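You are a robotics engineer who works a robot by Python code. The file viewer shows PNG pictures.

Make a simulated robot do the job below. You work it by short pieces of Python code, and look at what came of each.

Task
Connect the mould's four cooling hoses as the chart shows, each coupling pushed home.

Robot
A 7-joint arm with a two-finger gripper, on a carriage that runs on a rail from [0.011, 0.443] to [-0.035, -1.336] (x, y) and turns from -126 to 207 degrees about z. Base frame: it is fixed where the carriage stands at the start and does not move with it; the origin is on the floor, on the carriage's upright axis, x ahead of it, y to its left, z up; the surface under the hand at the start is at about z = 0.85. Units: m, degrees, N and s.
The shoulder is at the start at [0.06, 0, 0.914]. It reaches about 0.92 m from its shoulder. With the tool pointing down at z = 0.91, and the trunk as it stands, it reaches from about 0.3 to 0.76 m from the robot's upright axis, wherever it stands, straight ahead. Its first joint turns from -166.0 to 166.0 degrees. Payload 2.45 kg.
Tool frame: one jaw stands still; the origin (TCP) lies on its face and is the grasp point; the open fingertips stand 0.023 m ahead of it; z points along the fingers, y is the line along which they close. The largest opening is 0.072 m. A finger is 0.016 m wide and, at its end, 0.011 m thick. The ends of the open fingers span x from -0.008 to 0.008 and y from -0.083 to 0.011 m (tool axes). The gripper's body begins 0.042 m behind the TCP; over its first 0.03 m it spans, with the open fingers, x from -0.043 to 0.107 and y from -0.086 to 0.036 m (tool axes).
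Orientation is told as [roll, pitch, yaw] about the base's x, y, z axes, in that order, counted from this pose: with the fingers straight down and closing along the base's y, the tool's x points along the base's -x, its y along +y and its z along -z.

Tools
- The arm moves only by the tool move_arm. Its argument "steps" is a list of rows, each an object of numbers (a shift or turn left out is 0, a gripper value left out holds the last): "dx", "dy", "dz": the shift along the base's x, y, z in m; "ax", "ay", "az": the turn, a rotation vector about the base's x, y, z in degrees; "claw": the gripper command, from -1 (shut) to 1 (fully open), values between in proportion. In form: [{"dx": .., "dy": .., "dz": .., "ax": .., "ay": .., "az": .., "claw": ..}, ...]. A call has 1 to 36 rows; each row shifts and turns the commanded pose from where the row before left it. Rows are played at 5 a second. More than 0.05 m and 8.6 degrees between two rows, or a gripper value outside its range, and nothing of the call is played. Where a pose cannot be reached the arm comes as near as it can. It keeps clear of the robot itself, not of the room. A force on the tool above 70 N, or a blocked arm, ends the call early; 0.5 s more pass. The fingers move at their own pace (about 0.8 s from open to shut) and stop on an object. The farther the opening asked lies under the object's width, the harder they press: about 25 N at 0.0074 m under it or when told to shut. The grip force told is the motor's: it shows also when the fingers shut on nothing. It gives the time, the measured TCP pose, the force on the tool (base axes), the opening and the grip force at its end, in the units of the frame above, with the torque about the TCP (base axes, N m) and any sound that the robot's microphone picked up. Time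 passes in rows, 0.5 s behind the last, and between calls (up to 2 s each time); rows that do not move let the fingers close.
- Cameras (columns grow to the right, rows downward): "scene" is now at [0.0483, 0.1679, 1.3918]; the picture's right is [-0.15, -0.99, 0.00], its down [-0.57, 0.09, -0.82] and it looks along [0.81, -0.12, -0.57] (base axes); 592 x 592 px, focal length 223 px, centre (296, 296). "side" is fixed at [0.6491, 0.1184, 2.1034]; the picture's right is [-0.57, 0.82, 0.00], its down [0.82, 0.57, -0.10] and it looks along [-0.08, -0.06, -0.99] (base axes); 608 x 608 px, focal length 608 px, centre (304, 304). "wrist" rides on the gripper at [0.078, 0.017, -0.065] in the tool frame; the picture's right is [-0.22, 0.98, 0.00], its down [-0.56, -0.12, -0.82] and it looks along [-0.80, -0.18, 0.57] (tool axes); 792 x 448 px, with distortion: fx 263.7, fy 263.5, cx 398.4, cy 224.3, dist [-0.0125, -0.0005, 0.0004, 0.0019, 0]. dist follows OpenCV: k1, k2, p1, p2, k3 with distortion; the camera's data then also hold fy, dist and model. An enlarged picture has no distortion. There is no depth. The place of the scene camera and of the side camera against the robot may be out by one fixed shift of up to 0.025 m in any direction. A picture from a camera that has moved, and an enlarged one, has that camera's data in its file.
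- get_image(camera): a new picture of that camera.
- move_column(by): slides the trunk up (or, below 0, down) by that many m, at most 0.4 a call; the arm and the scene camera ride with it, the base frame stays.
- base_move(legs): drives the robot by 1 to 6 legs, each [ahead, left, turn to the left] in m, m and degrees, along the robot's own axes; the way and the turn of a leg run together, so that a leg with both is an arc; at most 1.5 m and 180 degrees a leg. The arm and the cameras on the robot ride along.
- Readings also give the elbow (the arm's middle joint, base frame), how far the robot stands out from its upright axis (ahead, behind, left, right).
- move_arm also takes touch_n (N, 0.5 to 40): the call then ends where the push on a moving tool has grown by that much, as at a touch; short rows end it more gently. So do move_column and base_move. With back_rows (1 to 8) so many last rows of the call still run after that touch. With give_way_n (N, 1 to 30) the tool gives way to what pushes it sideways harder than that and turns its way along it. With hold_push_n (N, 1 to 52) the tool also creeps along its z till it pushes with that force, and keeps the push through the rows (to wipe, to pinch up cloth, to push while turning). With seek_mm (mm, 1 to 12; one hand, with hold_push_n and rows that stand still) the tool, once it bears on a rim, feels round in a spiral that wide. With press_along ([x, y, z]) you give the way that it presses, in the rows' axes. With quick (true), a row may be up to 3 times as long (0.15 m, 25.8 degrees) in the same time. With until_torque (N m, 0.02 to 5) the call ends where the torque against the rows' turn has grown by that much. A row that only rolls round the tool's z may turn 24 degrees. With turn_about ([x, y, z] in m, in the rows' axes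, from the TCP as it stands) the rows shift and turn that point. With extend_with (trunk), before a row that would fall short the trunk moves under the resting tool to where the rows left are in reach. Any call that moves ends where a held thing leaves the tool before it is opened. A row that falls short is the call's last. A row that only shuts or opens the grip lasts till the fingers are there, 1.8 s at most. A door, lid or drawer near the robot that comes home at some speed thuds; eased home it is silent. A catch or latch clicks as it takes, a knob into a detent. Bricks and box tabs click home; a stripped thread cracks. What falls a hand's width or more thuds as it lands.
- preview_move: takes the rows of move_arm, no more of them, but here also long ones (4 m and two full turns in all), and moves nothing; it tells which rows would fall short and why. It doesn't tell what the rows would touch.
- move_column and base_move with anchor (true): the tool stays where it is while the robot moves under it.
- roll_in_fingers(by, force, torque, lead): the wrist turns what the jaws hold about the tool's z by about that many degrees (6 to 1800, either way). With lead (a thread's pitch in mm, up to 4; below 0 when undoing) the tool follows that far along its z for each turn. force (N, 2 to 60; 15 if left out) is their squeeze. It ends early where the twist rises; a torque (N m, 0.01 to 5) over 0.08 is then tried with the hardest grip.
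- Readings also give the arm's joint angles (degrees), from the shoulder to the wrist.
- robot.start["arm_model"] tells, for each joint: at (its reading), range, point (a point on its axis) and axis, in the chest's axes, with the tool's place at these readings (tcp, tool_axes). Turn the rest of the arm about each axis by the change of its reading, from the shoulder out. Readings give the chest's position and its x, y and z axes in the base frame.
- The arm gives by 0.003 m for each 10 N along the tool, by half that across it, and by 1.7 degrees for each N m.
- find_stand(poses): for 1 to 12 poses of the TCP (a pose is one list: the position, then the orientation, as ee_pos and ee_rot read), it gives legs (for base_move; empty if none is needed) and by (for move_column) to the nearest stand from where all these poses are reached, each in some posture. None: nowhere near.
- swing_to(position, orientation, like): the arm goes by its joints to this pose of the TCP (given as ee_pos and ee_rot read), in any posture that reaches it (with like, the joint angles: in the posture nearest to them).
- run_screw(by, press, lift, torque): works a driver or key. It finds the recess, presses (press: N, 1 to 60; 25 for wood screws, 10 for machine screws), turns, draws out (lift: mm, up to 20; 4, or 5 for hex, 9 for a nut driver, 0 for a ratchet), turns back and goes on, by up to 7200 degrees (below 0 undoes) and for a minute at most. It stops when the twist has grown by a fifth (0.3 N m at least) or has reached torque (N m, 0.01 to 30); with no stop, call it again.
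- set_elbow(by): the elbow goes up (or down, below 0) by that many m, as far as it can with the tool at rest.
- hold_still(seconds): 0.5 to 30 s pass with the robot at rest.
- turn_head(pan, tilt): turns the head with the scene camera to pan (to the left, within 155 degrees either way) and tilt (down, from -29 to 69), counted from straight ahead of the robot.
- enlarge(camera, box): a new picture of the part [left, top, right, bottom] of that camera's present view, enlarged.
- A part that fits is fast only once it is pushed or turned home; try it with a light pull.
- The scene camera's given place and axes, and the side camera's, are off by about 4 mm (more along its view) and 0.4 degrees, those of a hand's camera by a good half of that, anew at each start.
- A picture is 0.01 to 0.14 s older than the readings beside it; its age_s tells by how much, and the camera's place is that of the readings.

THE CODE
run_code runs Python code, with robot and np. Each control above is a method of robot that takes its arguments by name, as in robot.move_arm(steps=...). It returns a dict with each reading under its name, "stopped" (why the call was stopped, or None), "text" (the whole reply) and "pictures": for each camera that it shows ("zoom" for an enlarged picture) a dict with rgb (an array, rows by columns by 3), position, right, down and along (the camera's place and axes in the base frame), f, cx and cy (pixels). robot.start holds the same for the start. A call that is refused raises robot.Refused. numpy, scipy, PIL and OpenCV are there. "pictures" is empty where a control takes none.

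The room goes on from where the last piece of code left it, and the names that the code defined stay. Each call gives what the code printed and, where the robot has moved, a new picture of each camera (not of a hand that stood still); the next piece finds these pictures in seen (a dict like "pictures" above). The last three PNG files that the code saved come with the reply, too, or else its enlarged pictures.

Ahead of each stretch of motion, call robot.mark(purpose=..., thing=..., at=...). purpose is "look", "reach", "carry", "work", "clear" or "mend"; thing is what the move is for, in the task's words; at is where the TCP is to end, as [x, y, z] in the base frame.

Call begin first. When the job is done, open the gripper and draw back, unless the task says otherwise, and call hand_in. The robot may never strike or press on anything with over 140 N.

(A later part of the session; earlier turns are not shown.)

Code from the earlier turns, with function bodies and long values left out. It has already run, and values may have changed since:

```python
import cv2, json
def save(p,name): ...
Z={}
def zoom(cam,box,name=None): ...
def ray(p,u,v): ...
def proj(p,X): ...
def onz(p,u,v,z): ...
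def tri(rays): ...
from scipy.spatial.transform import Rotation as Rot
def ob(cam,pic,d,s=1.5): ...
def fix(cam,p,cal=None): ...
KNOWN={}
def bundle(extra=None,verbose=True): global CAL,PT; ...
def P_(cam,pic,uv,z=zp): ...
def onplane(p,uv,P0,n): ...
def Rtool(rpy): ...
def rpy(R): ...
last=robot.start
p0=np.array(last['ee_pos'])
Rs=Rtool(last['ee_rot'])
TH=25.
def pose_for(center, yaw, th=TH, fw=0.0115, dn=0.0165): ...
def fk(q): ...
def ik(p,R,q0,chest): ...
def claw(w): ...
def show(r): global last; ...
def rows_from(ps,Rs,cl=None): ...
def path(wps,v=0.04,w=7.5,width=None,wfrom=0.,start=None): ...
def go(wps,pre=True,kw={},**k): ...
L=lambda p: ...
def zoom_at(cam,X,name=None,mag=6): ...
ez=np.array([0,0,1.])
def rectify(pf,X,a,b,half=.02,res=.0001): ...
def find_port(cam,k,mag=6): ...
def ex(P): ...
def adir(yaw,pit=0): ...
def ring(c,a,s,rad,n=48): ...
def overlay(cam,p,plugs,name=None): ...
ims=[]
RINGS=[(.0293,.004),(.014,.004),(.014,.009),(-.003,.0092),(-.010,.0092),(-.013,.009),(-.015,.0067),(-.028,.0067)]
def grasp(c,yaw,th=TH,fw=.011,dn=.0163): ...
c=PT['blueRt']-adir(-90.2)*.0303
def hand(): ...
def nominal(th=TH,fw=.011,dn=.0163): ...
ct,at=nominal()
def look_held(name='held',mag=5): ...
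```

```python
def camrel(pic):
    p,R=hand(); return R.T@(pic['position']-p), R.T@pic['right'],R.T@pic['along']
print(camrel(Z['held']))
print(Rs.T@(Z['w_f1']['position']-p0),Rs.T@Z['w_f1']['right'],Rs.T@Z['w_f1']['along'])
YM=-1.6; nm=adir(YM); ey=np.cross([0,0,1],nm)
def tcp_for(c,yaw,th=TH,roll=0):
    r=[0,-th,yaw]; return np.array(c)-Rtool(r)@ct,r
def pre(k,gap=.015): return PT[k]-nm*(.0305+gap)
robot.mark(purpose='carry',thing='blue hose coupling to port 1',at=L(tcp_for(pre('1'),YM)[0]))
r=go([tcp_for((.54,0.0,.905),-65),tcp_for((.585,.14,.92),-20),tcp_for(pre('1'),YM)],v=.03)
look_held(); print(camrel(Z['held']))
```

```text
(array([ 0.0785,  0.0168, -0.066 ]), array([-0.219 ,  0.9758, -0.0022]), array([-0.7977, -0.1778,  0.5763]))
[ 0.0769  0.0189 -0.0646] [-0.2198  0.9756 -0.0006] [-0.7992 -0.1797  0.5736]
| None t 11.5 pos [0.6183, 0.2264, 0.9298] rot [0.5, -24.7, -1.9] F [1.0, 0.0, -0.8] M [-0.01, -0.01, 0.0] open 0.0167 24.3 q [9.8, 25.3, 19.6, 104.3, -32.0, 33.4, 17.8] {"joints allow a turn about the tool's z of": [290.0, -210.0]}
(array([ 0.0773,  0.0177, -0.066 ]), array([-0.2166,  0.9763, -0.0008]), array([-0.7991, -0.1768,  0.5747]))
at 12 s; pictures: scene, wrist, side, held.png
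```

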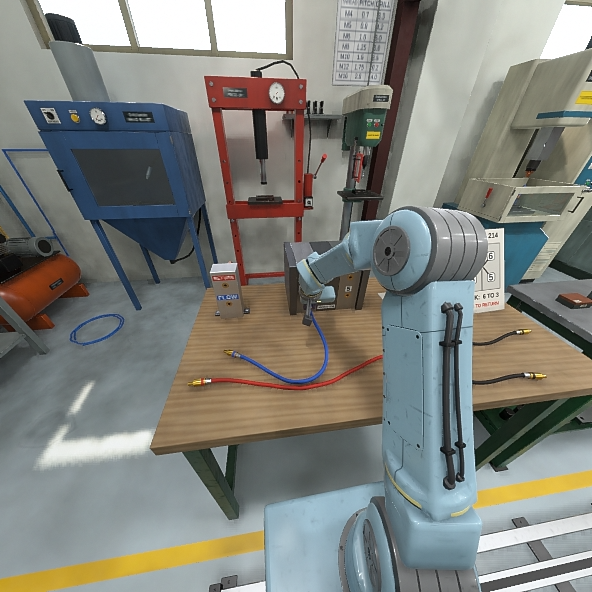

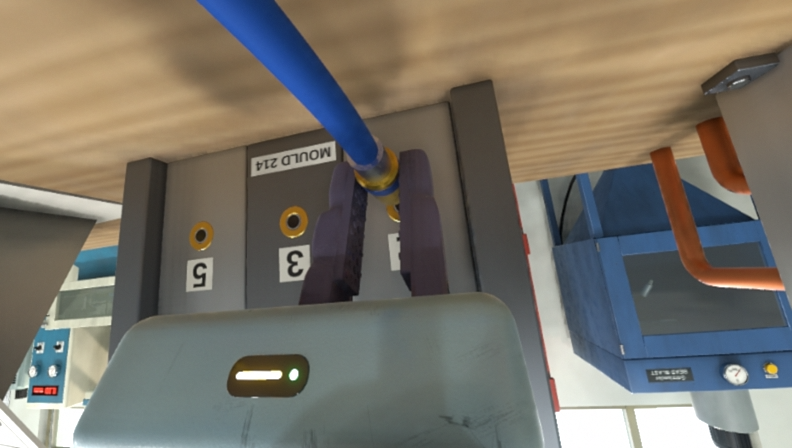

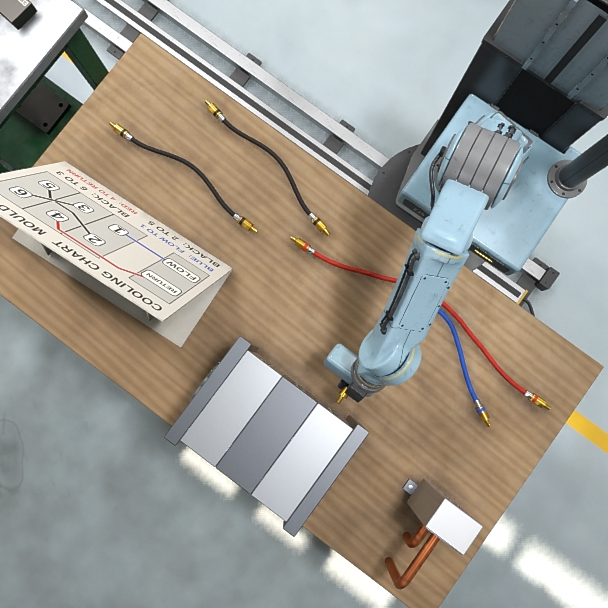

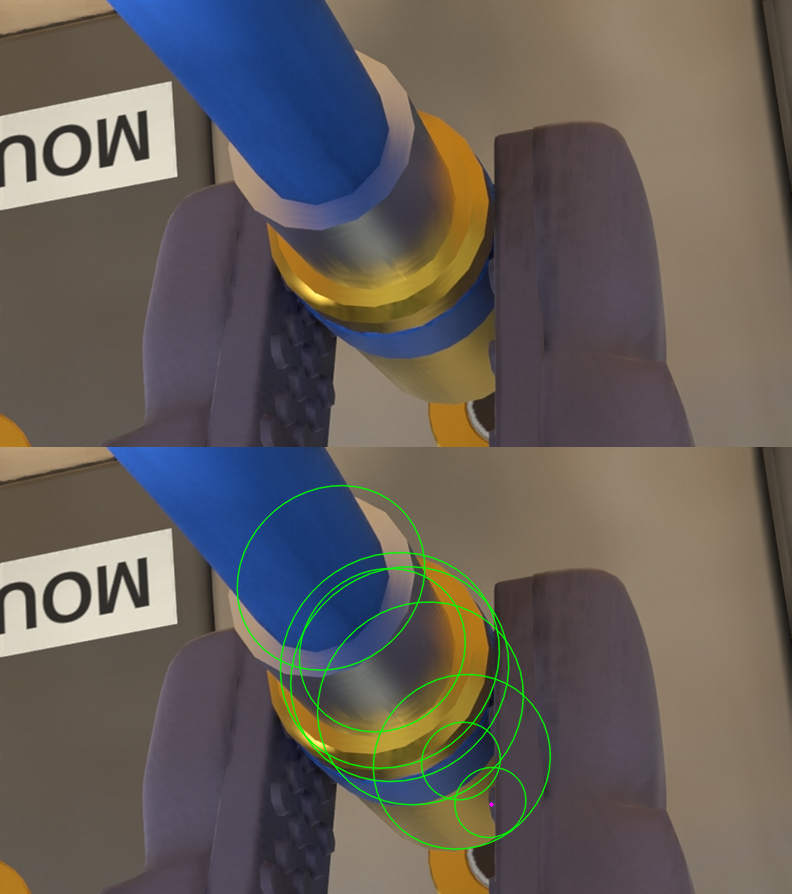

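```python
CT=np.array([.0778,.0174,-.0653])
_r=np.array([-.2185,.9758,0.]);_a=np.array([-.7992,-.179,.5736]);_a/=np.linalg.norm(_a);_r-=_a*(_r@_a);_r/=np.linalg.norm(_r)
CR=np.array([_r,np.cross(_a,_r),_a]).T
def hand_from(pic):
    Rc=np.array([pic['right'],pic['down'],pic['along']]).T; U,_,Vt=np.linalg.svd(Rc); R=U@Vt@CR.T
    return pic['position']-R@CT,R
ph,Rh=hand_from(Z['w_f1']); print(ph,rpy(Rh))
KNOWN.update(f1=ph+Rh@[.008,.0003,.023],f2=ph+Rh@[.008,-.0719,.023],f3=ph+Rh@[-.008,-.0719,.023])
ims=[]
for k in '35':
    p,uv,im=find_port('wrist',k); ims.append(im); ob('wrist',p,{k:uv},3)
bundle(ex)
p=zoom_at('wrist',PT['1']); im=rectify(fix('wrist',p),PT['1'],-ey,-ez); cv2.circle(im,(200,200),105,(0,255,0),1);cv2.circle(im,(200,200),55,(0,255,0),1); ims.append(im)
save(np.hstack(ims),'a.png')
def hand(): return hand_from(robot.get_image(camera='wrist')['pictures']['wrist'])
ph,Rh=hand(); print(ph,rpy(Rh))
look_held()
z=zoom_at('side',ph+Rh@ct+nm*.02,mag=10); Z['sp']=z; save(np.hstack([z['rgb'],overlay('side',z,[(ph+Rh@ct,Rh@at)])]),'b.png')
```

```text
[ 0.3678 -0.1614  1.3031] [ 0.0326 -0.015  -0.0725]
wrist 3 [0.  1.1 0.6] [204. 208.]
wrist 5 [0.1 2.5 0.7] [205. 207.]
rms 0.456975653872019 max 1.6999995439687627
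{'shift': array([-0.0067, -0.0002, -0.0136]), 'scene': array([ 0.0009,  0.0015,  0.0007, -0.0009,  0.002 , -0.0008]), 'side': array([ 0.0003,  0.0008, -0.0026,  0.0005,  0.0056, -0.0028]), 'wrist': array([-0.0014, -0.0013,  0.0009, -0.0026,  0.0023,  0.0009])}
sd wrist [0.0004 0.0003 0.0005 0.0009 0.0012 0.0009]
1 [0.677  0.2163 0.9139] [0.0007 0.0006 0.0005]
2 [0.677  0.2163 0.989 ] [0.0007 0.0006 0.0006]
3 [0.6752 0.1414 0.9139] [0.0006 0.0005 0.0005]
4 [0.6752 0.1414 0.989 ] [0.0006 0.0005 0.0006]
5 [0.6732 0.0664 0.9139] [0.0005 0.0005 0.0005]
6 [0.6732 0.0664 0.989 ] [0.0005 0.0005 0.0006]
j46f [0.6748 0.1028 1.049 ] [0.0009 0.0007 0.0007]
j24f [0.6765 0.1778 1.0489] [0.0009 0.0007 0.0007]
j46b [0.8604 0.099  1.049 ] [0.0011 0.0009 0.0007]
j24b [0.8634 0.1742 1.0491] [0.0011 0.0009 0.0007]
lpf [0.6678 0.2769 1.0489] [0.001  0.0008 0.0009]
rpf [0.6592 0.0047 1.0488] [0.0009 0.0006 0.0009]
bolt [0.712  0.4323 0.8606] [0.0012 0.001  0.0013]
mfr [0.6837 0.4466 1.0381] [0.0011 0.0009 0.0009]
mfl [0.6865 0.5241 1.0381] [0.0013 0.001  0.0009]
mbr [0.7411 0.4453 1.0381] [0.0012 0.0009 0.0009]
mbl [0.7432 0.5223 1.0382] [0.0013 0.001  0.0009]
blueRt [ 0.511  -0.0753  0.8592] [0.0004 0.0005 0.0006]
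farLt [ 0.4684 -0.1118  0.86  ] [0.0004 0.0004 0.0006]
redRt [ 0.4369 -0.0511  0.8592] [0.0004 0.0004 0.0006]
nearLt [0.3883 0.0123 0.8598] [0.0006 0.0004 0.0005]
farRt [ 0.4551 -0.5005  0.8592] [0.0009 0.0011 0.0011]
blueLt [0.5126 0.4933 0.8596] [0.0011 0.001  0.001 ]
redLt [0.4239 0.5777 0.8595] [0.0012 0.0011 0.001 ]
FLOW [0.6841 0.4864 0.914 ] [0.0011 0.0009 0.0011]
RET [0.6841 0.4864 0.9891] [0.0011 0.0009 0.001 ]
[0.6184 0.227  0.9305] [  0.5118 -24.6414  -1.7725]
at 12 s; pictures: a.png, held.png, b.png
```

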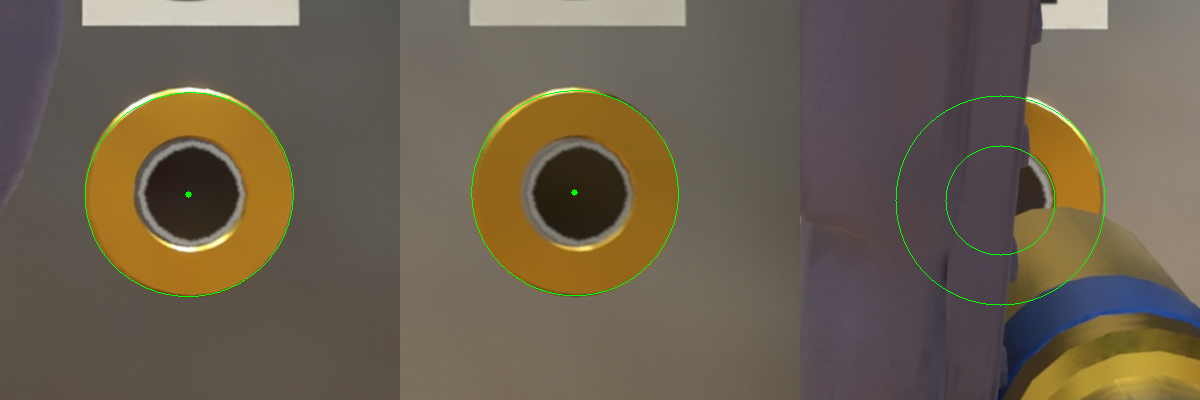

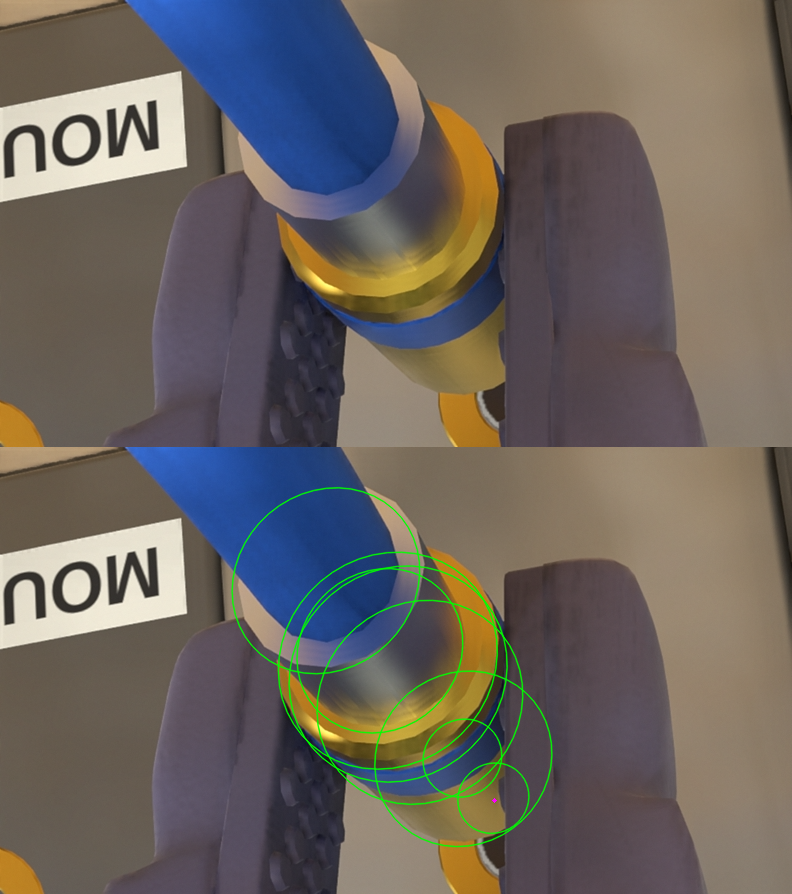

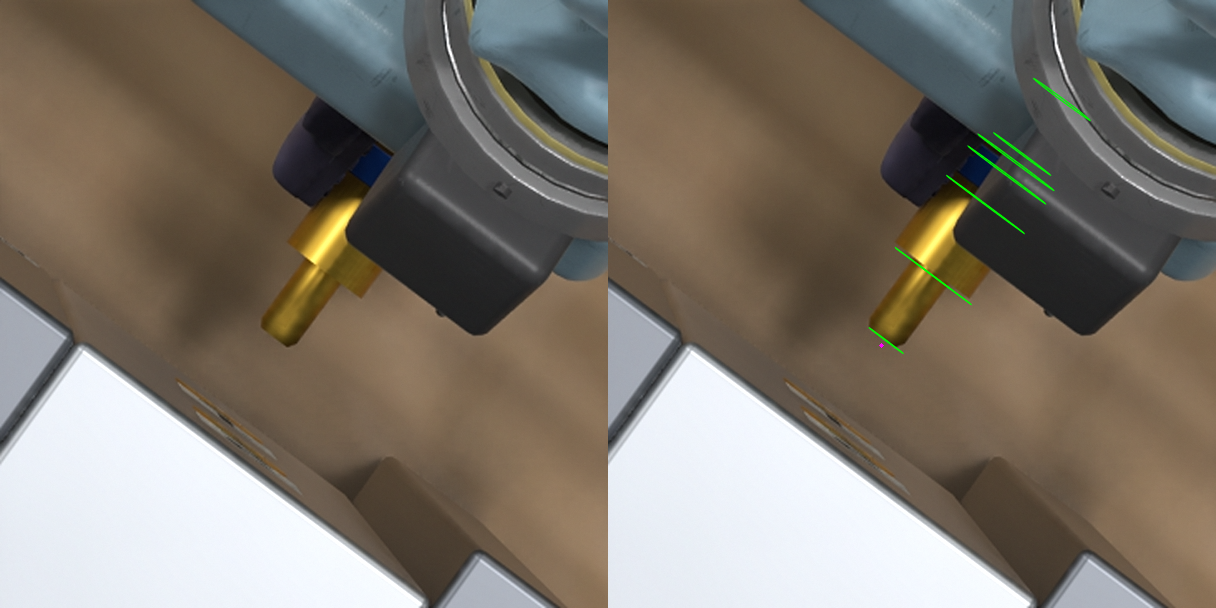

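```python
def status(k):
    p,R=hand(); c=p+R@ct; a=R@at; d=c+a*.014-PT[k]; t=c+a*.030-PT[k]
    print(k,'shoulder gap mm %.1f'%(-d@nm*1000),'tip lateral %.1f up %.1f'%(t@ey*1000,t[2]*1000),'yaw %.1f pitch %.1f'%(np.degrees(np.arctan2(a[1],a[0]))-YM,np.degrees(np.arcsin(a[2]))))
def insert_rows(k,over=.004,gap=.004,step=.004):
    p,R=hand(); a=R@at; ax=np.cross(a,nm); R2=Rot.from_rotvec(ax/np.linalg.norm(ax)*np.arcsin(np.linalg.norm(ax))).as_matrix()@R
    p1=PT[k]-nm*(.030+gap)-R2@ct; p2=PT[k]-nm*(.014-over)-R2@ct
    pm=p1-nm*((p1-p)@nm)*.5
    n=int(np.ceil(np.linalg.norm(p2-p1)/step))
    ps=[p,pm,p1]+[p1+(p2-p1)*(i+1)/n for i in range(n)]
    return rows_from(ps,[R]+[R2]*(len(ps)-1)),p2-nm*over
ct=ct-at*.0007
status('1')
rows,pe=insert_rows('1')
robot.mark(purpose='work',thing='blue hose coupling into port 1',at=L(pe))
r=show(robot.move_arm(steps=rows,touch_n=12)); print(r['text']); status('1'); look_held()
```

```text
1 shoulder gap mm 34.7 tip lateral 0.7 up 0.0 yaw 0.0 pitch -0.4
| stopped in row 9: the force on the tool changed by as much as was asked; the commanded pose now lies on the row's line, as far along as the tool got t 14.0 pos [0.6477, 0.2241, 0.9321] rot [0.0, -25.2, -1.6] F [0.5, 2.2, -0.2] M [0.01, -0.03, 0.09] open 0.0162 24.7 q [8.7, 28.7, 18.7, 98.4, -33.1, 35.9, 16.3] {"joints allow a turn about the tool's z of": [250.0, -210.0], 'stopped in row 9': "the force on the tool changed by as much as was asked; the commanded pose now lies on the row's line, as far along as the tool got"}
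time_s: 14.0
ee_pos: [0.6477, 0.2241, 0.9321]
ee_rot: [0.0, -25.2, -1.6]
wrist_force: [0.5, 2.2, -0.2]
moment: [0.01, -0.03, 0.09]
opening: 0.0162
gripper_force: 24.7
joint angles: [8.7, 28.7, 18.7, 98.4, -33.1, 35.9, 16.3]
elbow: [0.29, 0.1638, 1.2529]
joints allow a turn about the tool's z of: [250.0, -210.0]
trunk travel left (down, up): [-0.397, 0.193]
robot x, y, heading: [0.0052, 0.1853, 0.1]
stands out: [0.662, 0.228, 0.469, 1.736]
chest position: [0.0036, 0.1864, 0.9135]
chest axes: [[1.0, 0.0, 0.0], [0.0, 1.0, -0.0001], [0.0, 0.0001, 1.0]]
head pan, tilt: [-8.7, 35.0]
stopped in row 9: the force on the tool changed by as much as was asked; the commanded pose now lies on the row's line, as far along as the tool got
1 shoulder gap mm 5.2 tip lateral 0.1 up 1.3 yaw -0.0 pitch 0.2
at 14 s; pictures: scene, wrist, side, held.png
```

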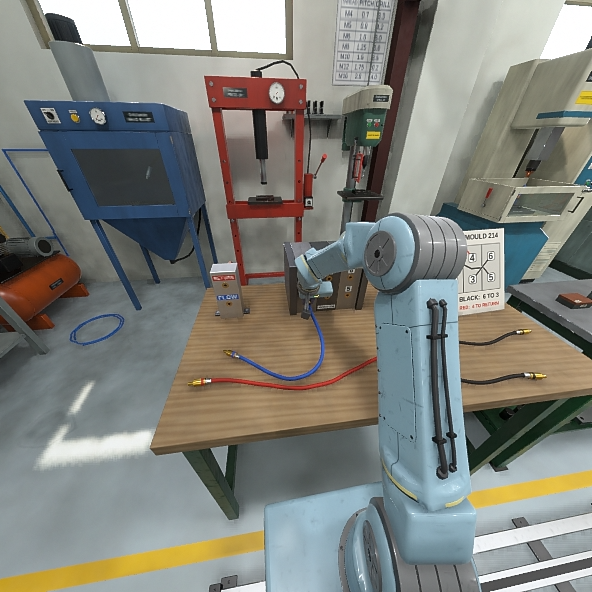

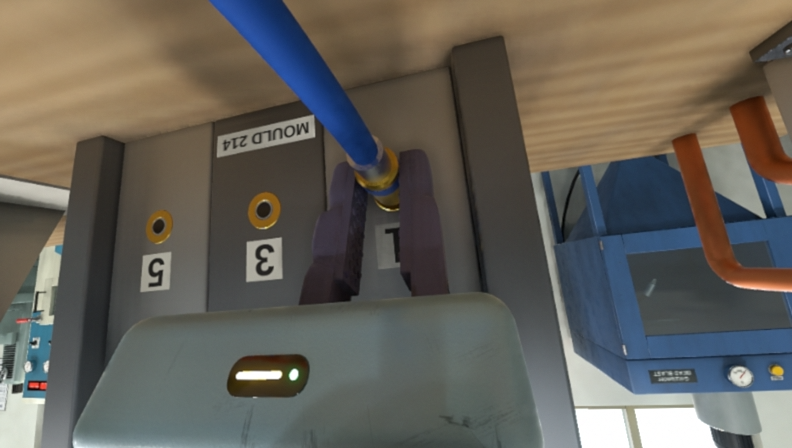

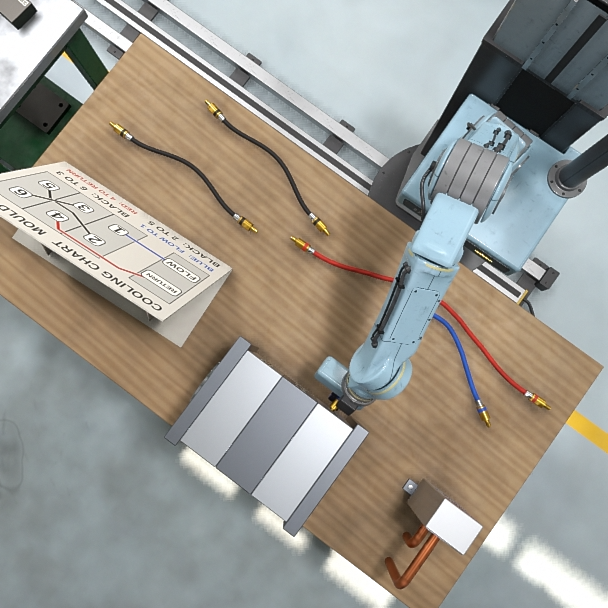

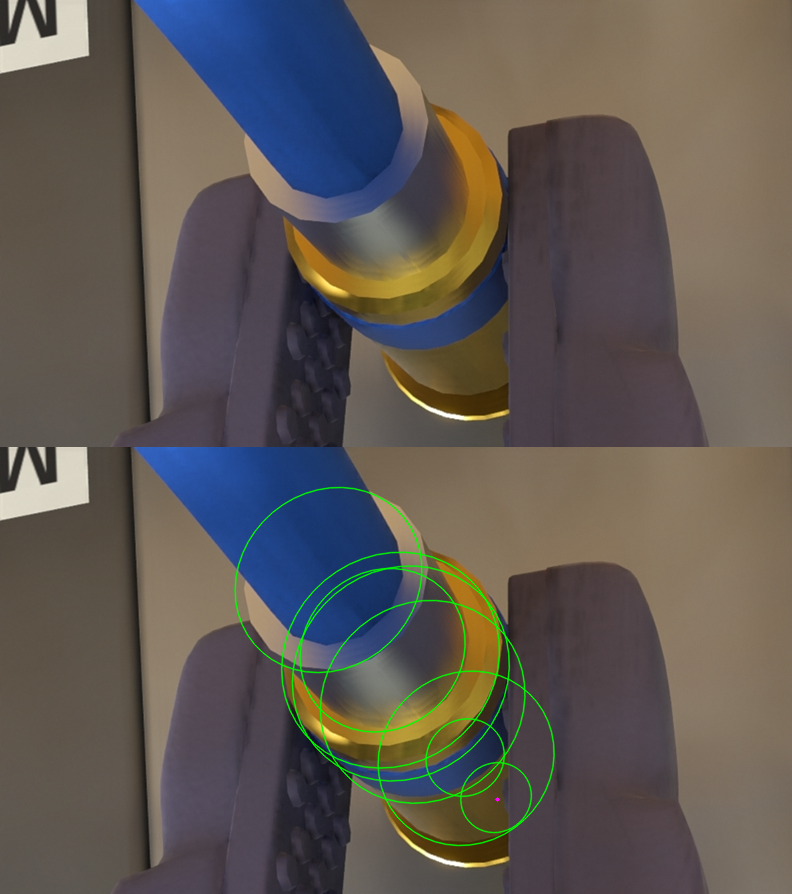

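```python
def along(d,n): return [dict(dx=float(nm[0]*d/n),dy=float(nm[1]*d/n)) for i in range(n)]
r=show(robot.move_arm(steps=along(.011,5)+[{},{}],touch_n=36)); status('1'); look_held()
ph,Rh=hand()
z=zoom_at('side',ph+Rh@ct+nm*.02,mag=10); save(np.hstack([z['rgb'],overlay('side',z,[(ph+Rh@ct,Rh@at)])]),'b.png')
```

```text
| None t 15.6 pos [0.652, 0.225, 0.9317] rot [0.0, -24.5, -1.9] F [-18.5, 1.9, -0.5] M [0.02, 0.17, -0.03] open 0.0162 25.1 q [8.7, 29.6, 18.8, 96.6, -33.1, 37.9, 15.2] {'mean force': [-18.57, 1.86, -0.19], "joints allow a turn about the tool's z of": [250.0, -210.0], 'heard': 'snap'}
1 shoulder gap mm 2.5 tip lateral -0.9 up 1.9 yaw -0.3 pitch -0.5
at 16 s; pictures: scene, wrist, side, held.png, b.png
```

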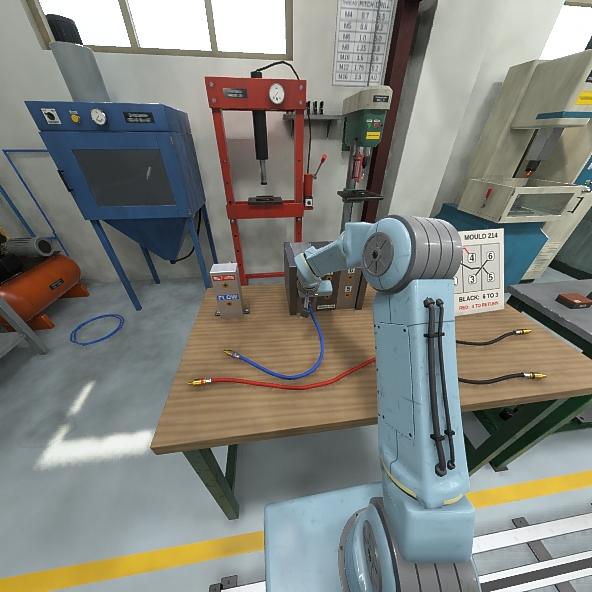

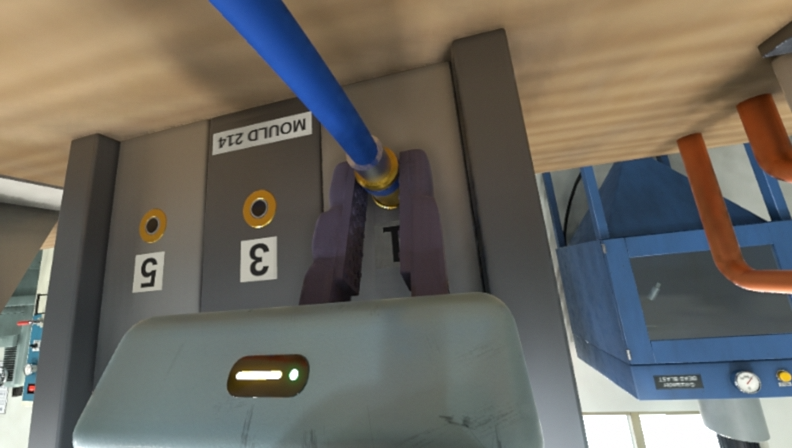

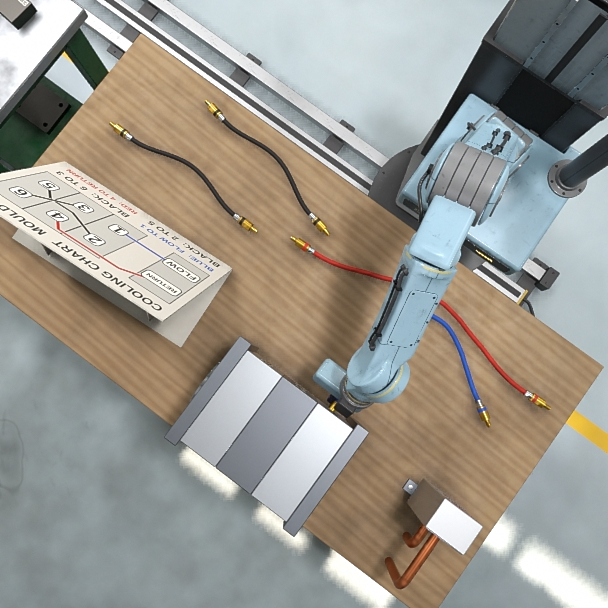

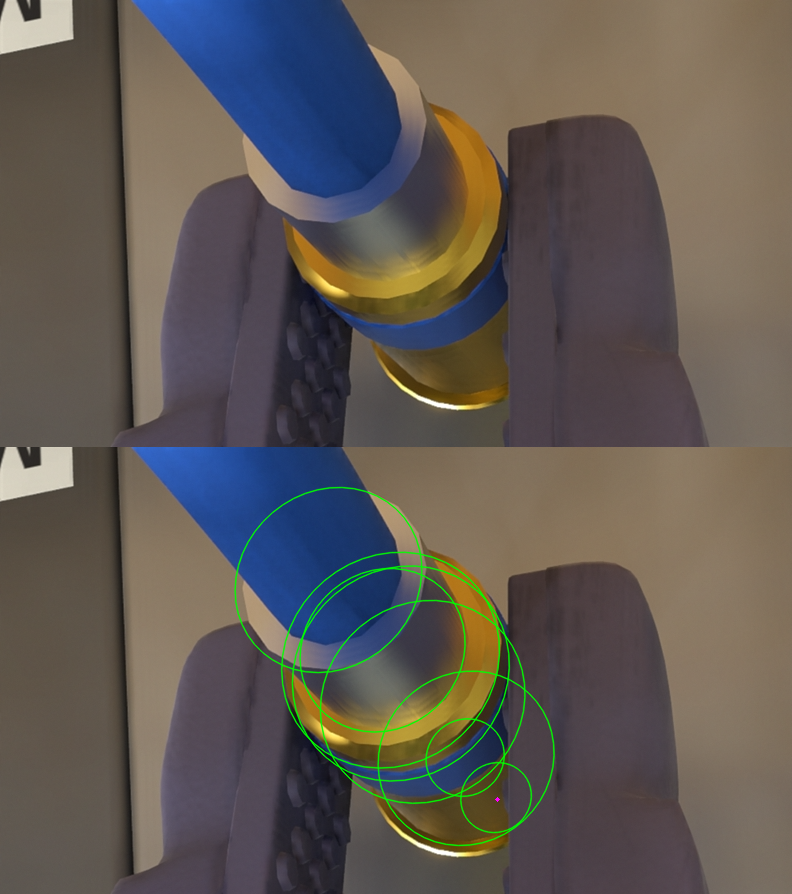

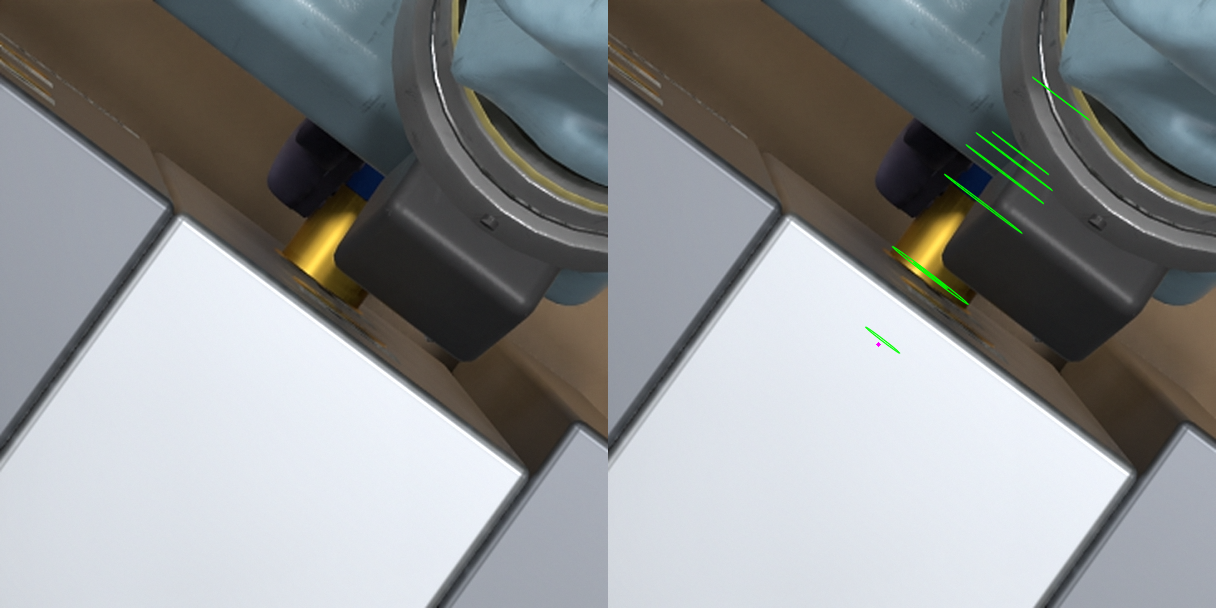

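```python
r=show(robot.move_arm(steps=along(-.009,2)+[{},{}])); status('1')
z=zoom_at('side',(.52,.47,.859),'sL',mag=6)
z=zoom_at('scene',(.52,.47,.859),'cL',mag=8)
```

```text
| None t 16.5 pos [0.6506, 0.225, 0.9308] rot [0.0, -25.5, -1.3] F [6.4, 3.5, 1.0] M [0.07, -0.17, 0.13] open 0.0162 24.7 q [8.9, 29.1, 18.7, 97.8, -32.9, 35.7, 15.8] {'mean force': [5.74, 3.8, 0.82], "joints allow a turn about the tool's z of": [250.0, -210.0]}
1 shoulder gap mm 1.5 tip lateral -0.0 up 2.6 yaw 0.4 pitch 0.6
at 17 s; pictures: scene, wrist, side, sL.png, cL.png
```

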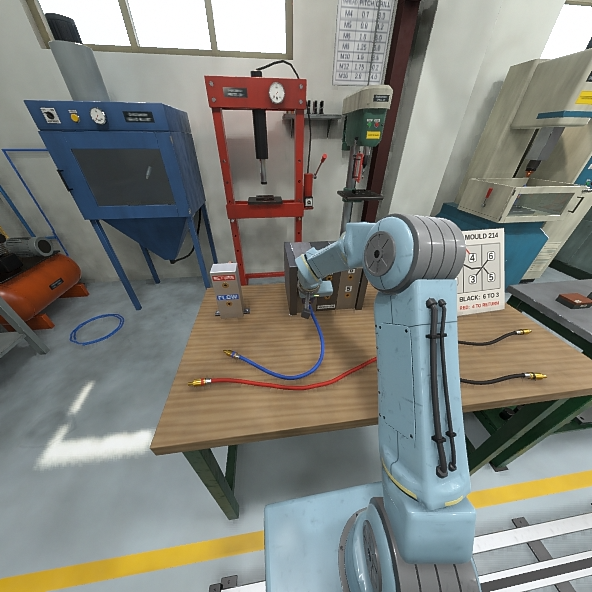

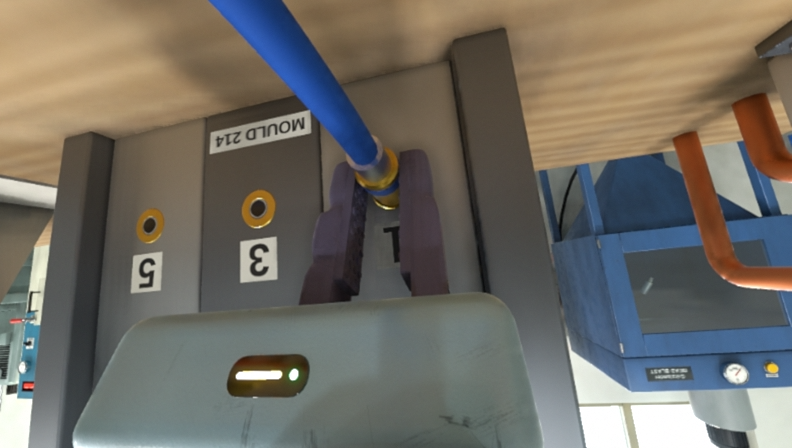

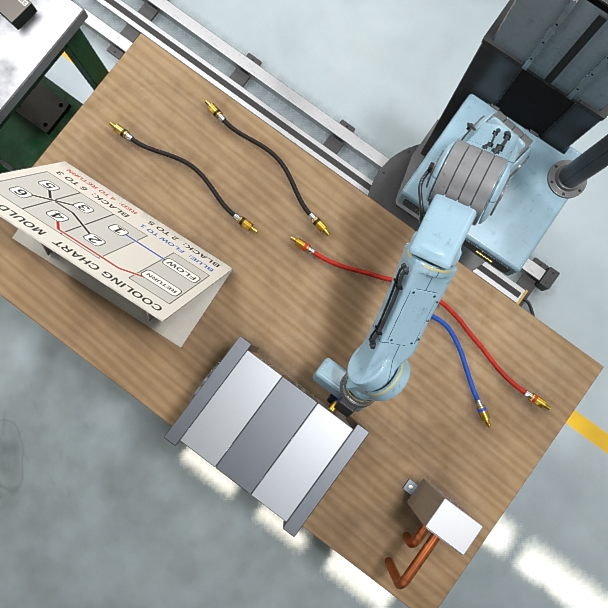

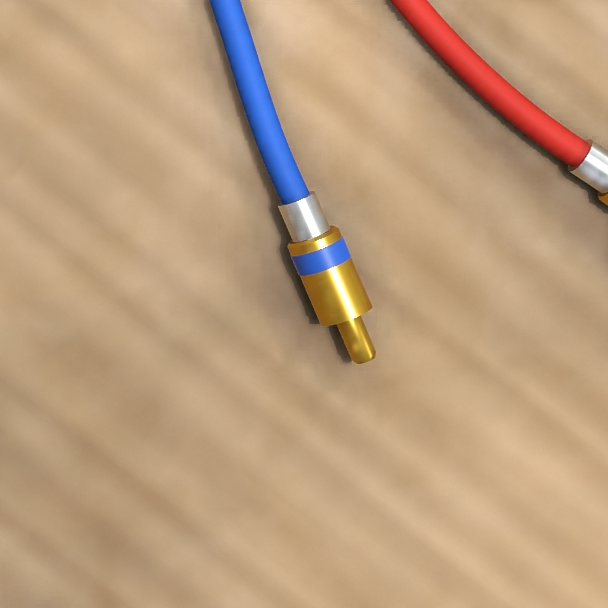

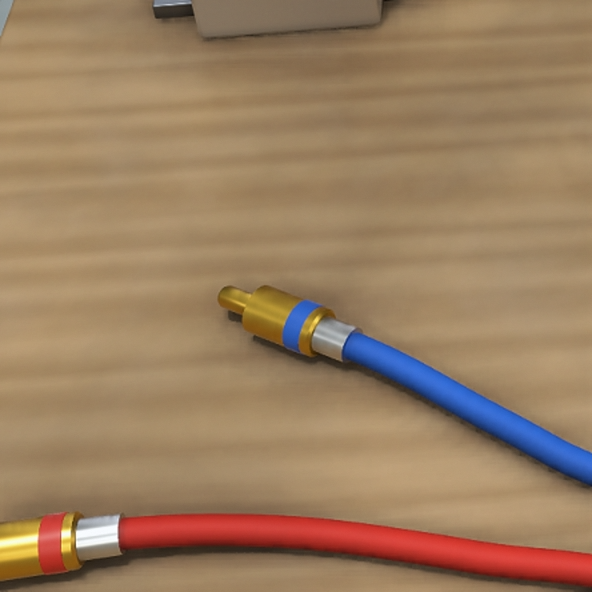

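```python
def plug_from(pic,uvs,z=.8593,cam='side'):
    X=np.array([P_(cam,pic,uv,z) for uv in uvs]); d=X[0]-X[-1]; yaw=np.degrees(np.arctan2(d[1],d[0])); a=adir(yaw)
    c=np.mean([X[0]-a*.030,X[1]-a*.014,X[-1]+a*.028],axis=0); print('plug',c,round(yaw,1),'len',np.linalg.norm(d)); return c,yaw
c,y=plug_from('sL',[(365,360),(346,317),(296,199)]); print(P_('scene','cL',(224,294),.8593)-adir(y)*.03)
def cur(loaded=False):
    p,R=hand(); p=(p+np.array(last['ee_pos']))/2; r=rpy(R); e=np.array(last['ee_rot']); r=e+((r-e+180)%360-180)/2
    if loaded: p=p-np.array(last.get('mean force',last['wrist_force']))*.0003
    return p,r
def release(up=.05,back=.035,side=.006):
    p,r=cur(); ty=Rtool(r)[:,1]; d=nm*.0015+ty*.001
    rows=[dict(dx=float(d[0]),dy=float(d[1]),claw=claw(.036))]; d=ty*.003
    rows+=[dict(dx=float(d[0]),dy=float(d[1]),dz=float(d[2]))]
    e=p+ez*up-nm*back+ty*side
    rows+=path([(e,r)],start=(p+ty*.003,r),v=.07)
    return rows,e
def grasp_rows(c,yaw,via=[],th=TH,fw=.011,dn=.0163,v=.04):
    pg,rg=pose_for(c,yaw,th,fw,dn); ty=Rtool(rg)[:,1]
    rows=path(via+[(pg+ty*.005+ez*.035,rg),(pg+ty*.004,rg)],start=cur(),v=v,width=.036)
    d=-ty*.0038
    rows+= [dict(dx=float(d[0]),dy=float(d[1]),claw=claw(.027)),dict(claw=-1.),dict()]
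    return rows,pg
rows,e=release()
robot.mark(purpose='clear',thing='blue hose coupling in port 1',at=L(e))
show(robot.move_arm(steps=rows))
rows,pg=grasp_rows(c,y,via=[((.55,.36,.975),[0,-TH,35])])
print(len(rows),robot.preview_move(steps=rows)['text'])
z=zoom_at('side',(.52,.47,.859),mag=6); overlay('side',z,[(c,adir(y))],'a')
zoom_at('scene',PT['1'],'b',mag=8)
```

```text
plug [0.5079 0.4718 0.8593] 57.1 len 0.057634301915983635
[0.5078 0.4715 0.8593]
| None t 18.1 pos [0.6165, 0.2317, 0.9811] rot [0.1, -25.0, -1.8] F [-0.4, -0.1, -0.6] M [0.0, 0.03, 0.05] open 0.0355 0.0 q [10.0, 21.8, 20.7, 100.2, -30.6, 41.6, 12.5] {"joints allow a turn about the tool's z of": [290.0, -200.0]}
16 every row is in reach
at 18 s; pictures: scene, wrist, side, a.png, b.png
```

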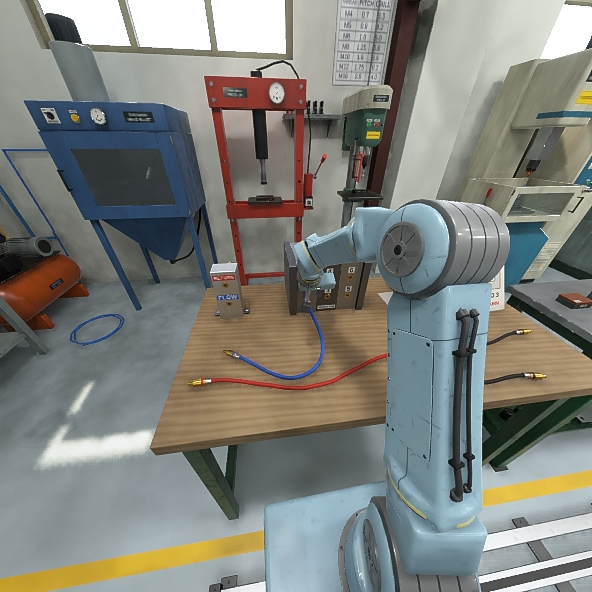

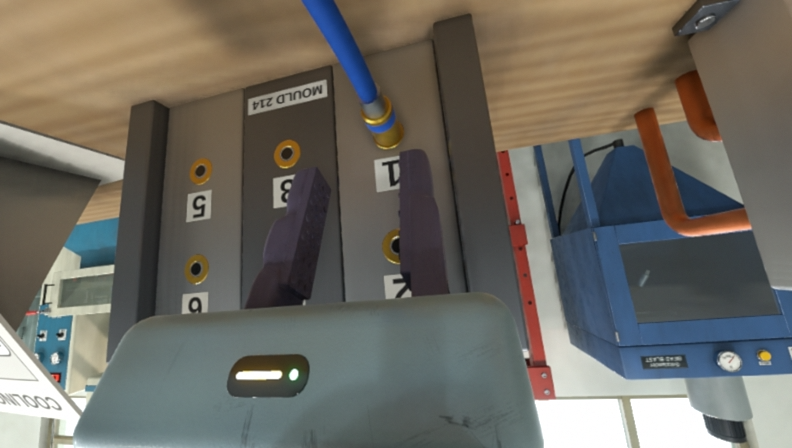

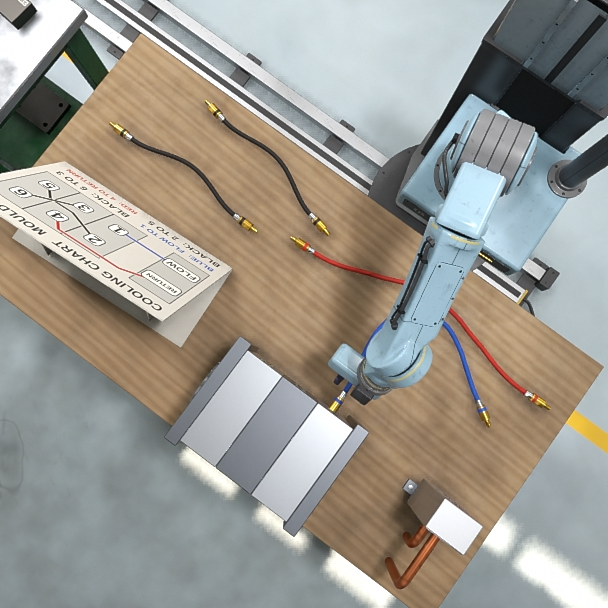

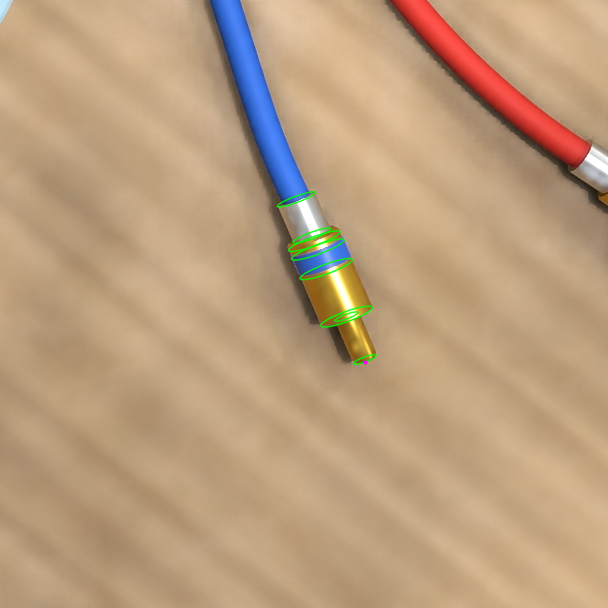

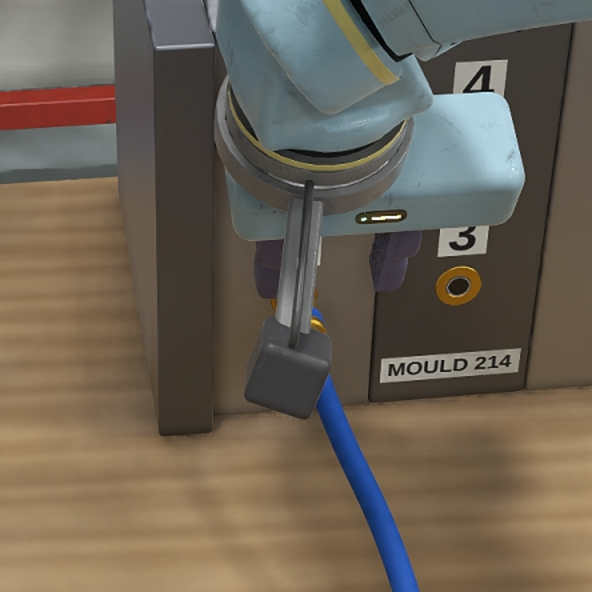

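```python
for k in '356':
    p,uv,im=find_port('wrist',k); ob('wrist',p,{k:uv},3)
robot.mark(purpose='reach',thing='blue hose, other coupling',at=L(pg))
r=show(robot.move_arm(steps=rows)); print(pg,cur())
ct,at=nominal(); look_held()
```

```text
wrist 3 [-0.  -1.1 -0.2] [212. 217.]
wrist 5 [-0.1 -2.3 -0.2] [213. 216.]
wrist 6 [-0.1 -2.3  0.7] [208. 213.]
| None t 22.2 pos [0.4949, 0.4682, 0.8749] rot [0.1, -25.1, 57.2] F [-0.5, -0.8, 0.5] M [-0.02, -0.02, -0.02] open 0.0165 24.7 q [0.4, 30.2, 38.9, 115.0, -28.9, 21.8, -11.2] {'mean force': [-0.14, -0.13, 0.13], "joints allow a turn about the tool's z of": [290.0, -190.0]}
[0.4944 0.4675 0.8756] (array([0.495 , 0.4685, 0.8753]), array([  0.1335, -25.1613,  57.1602]))
at 22 s; pictures: scene, wrist, side, held.png
```

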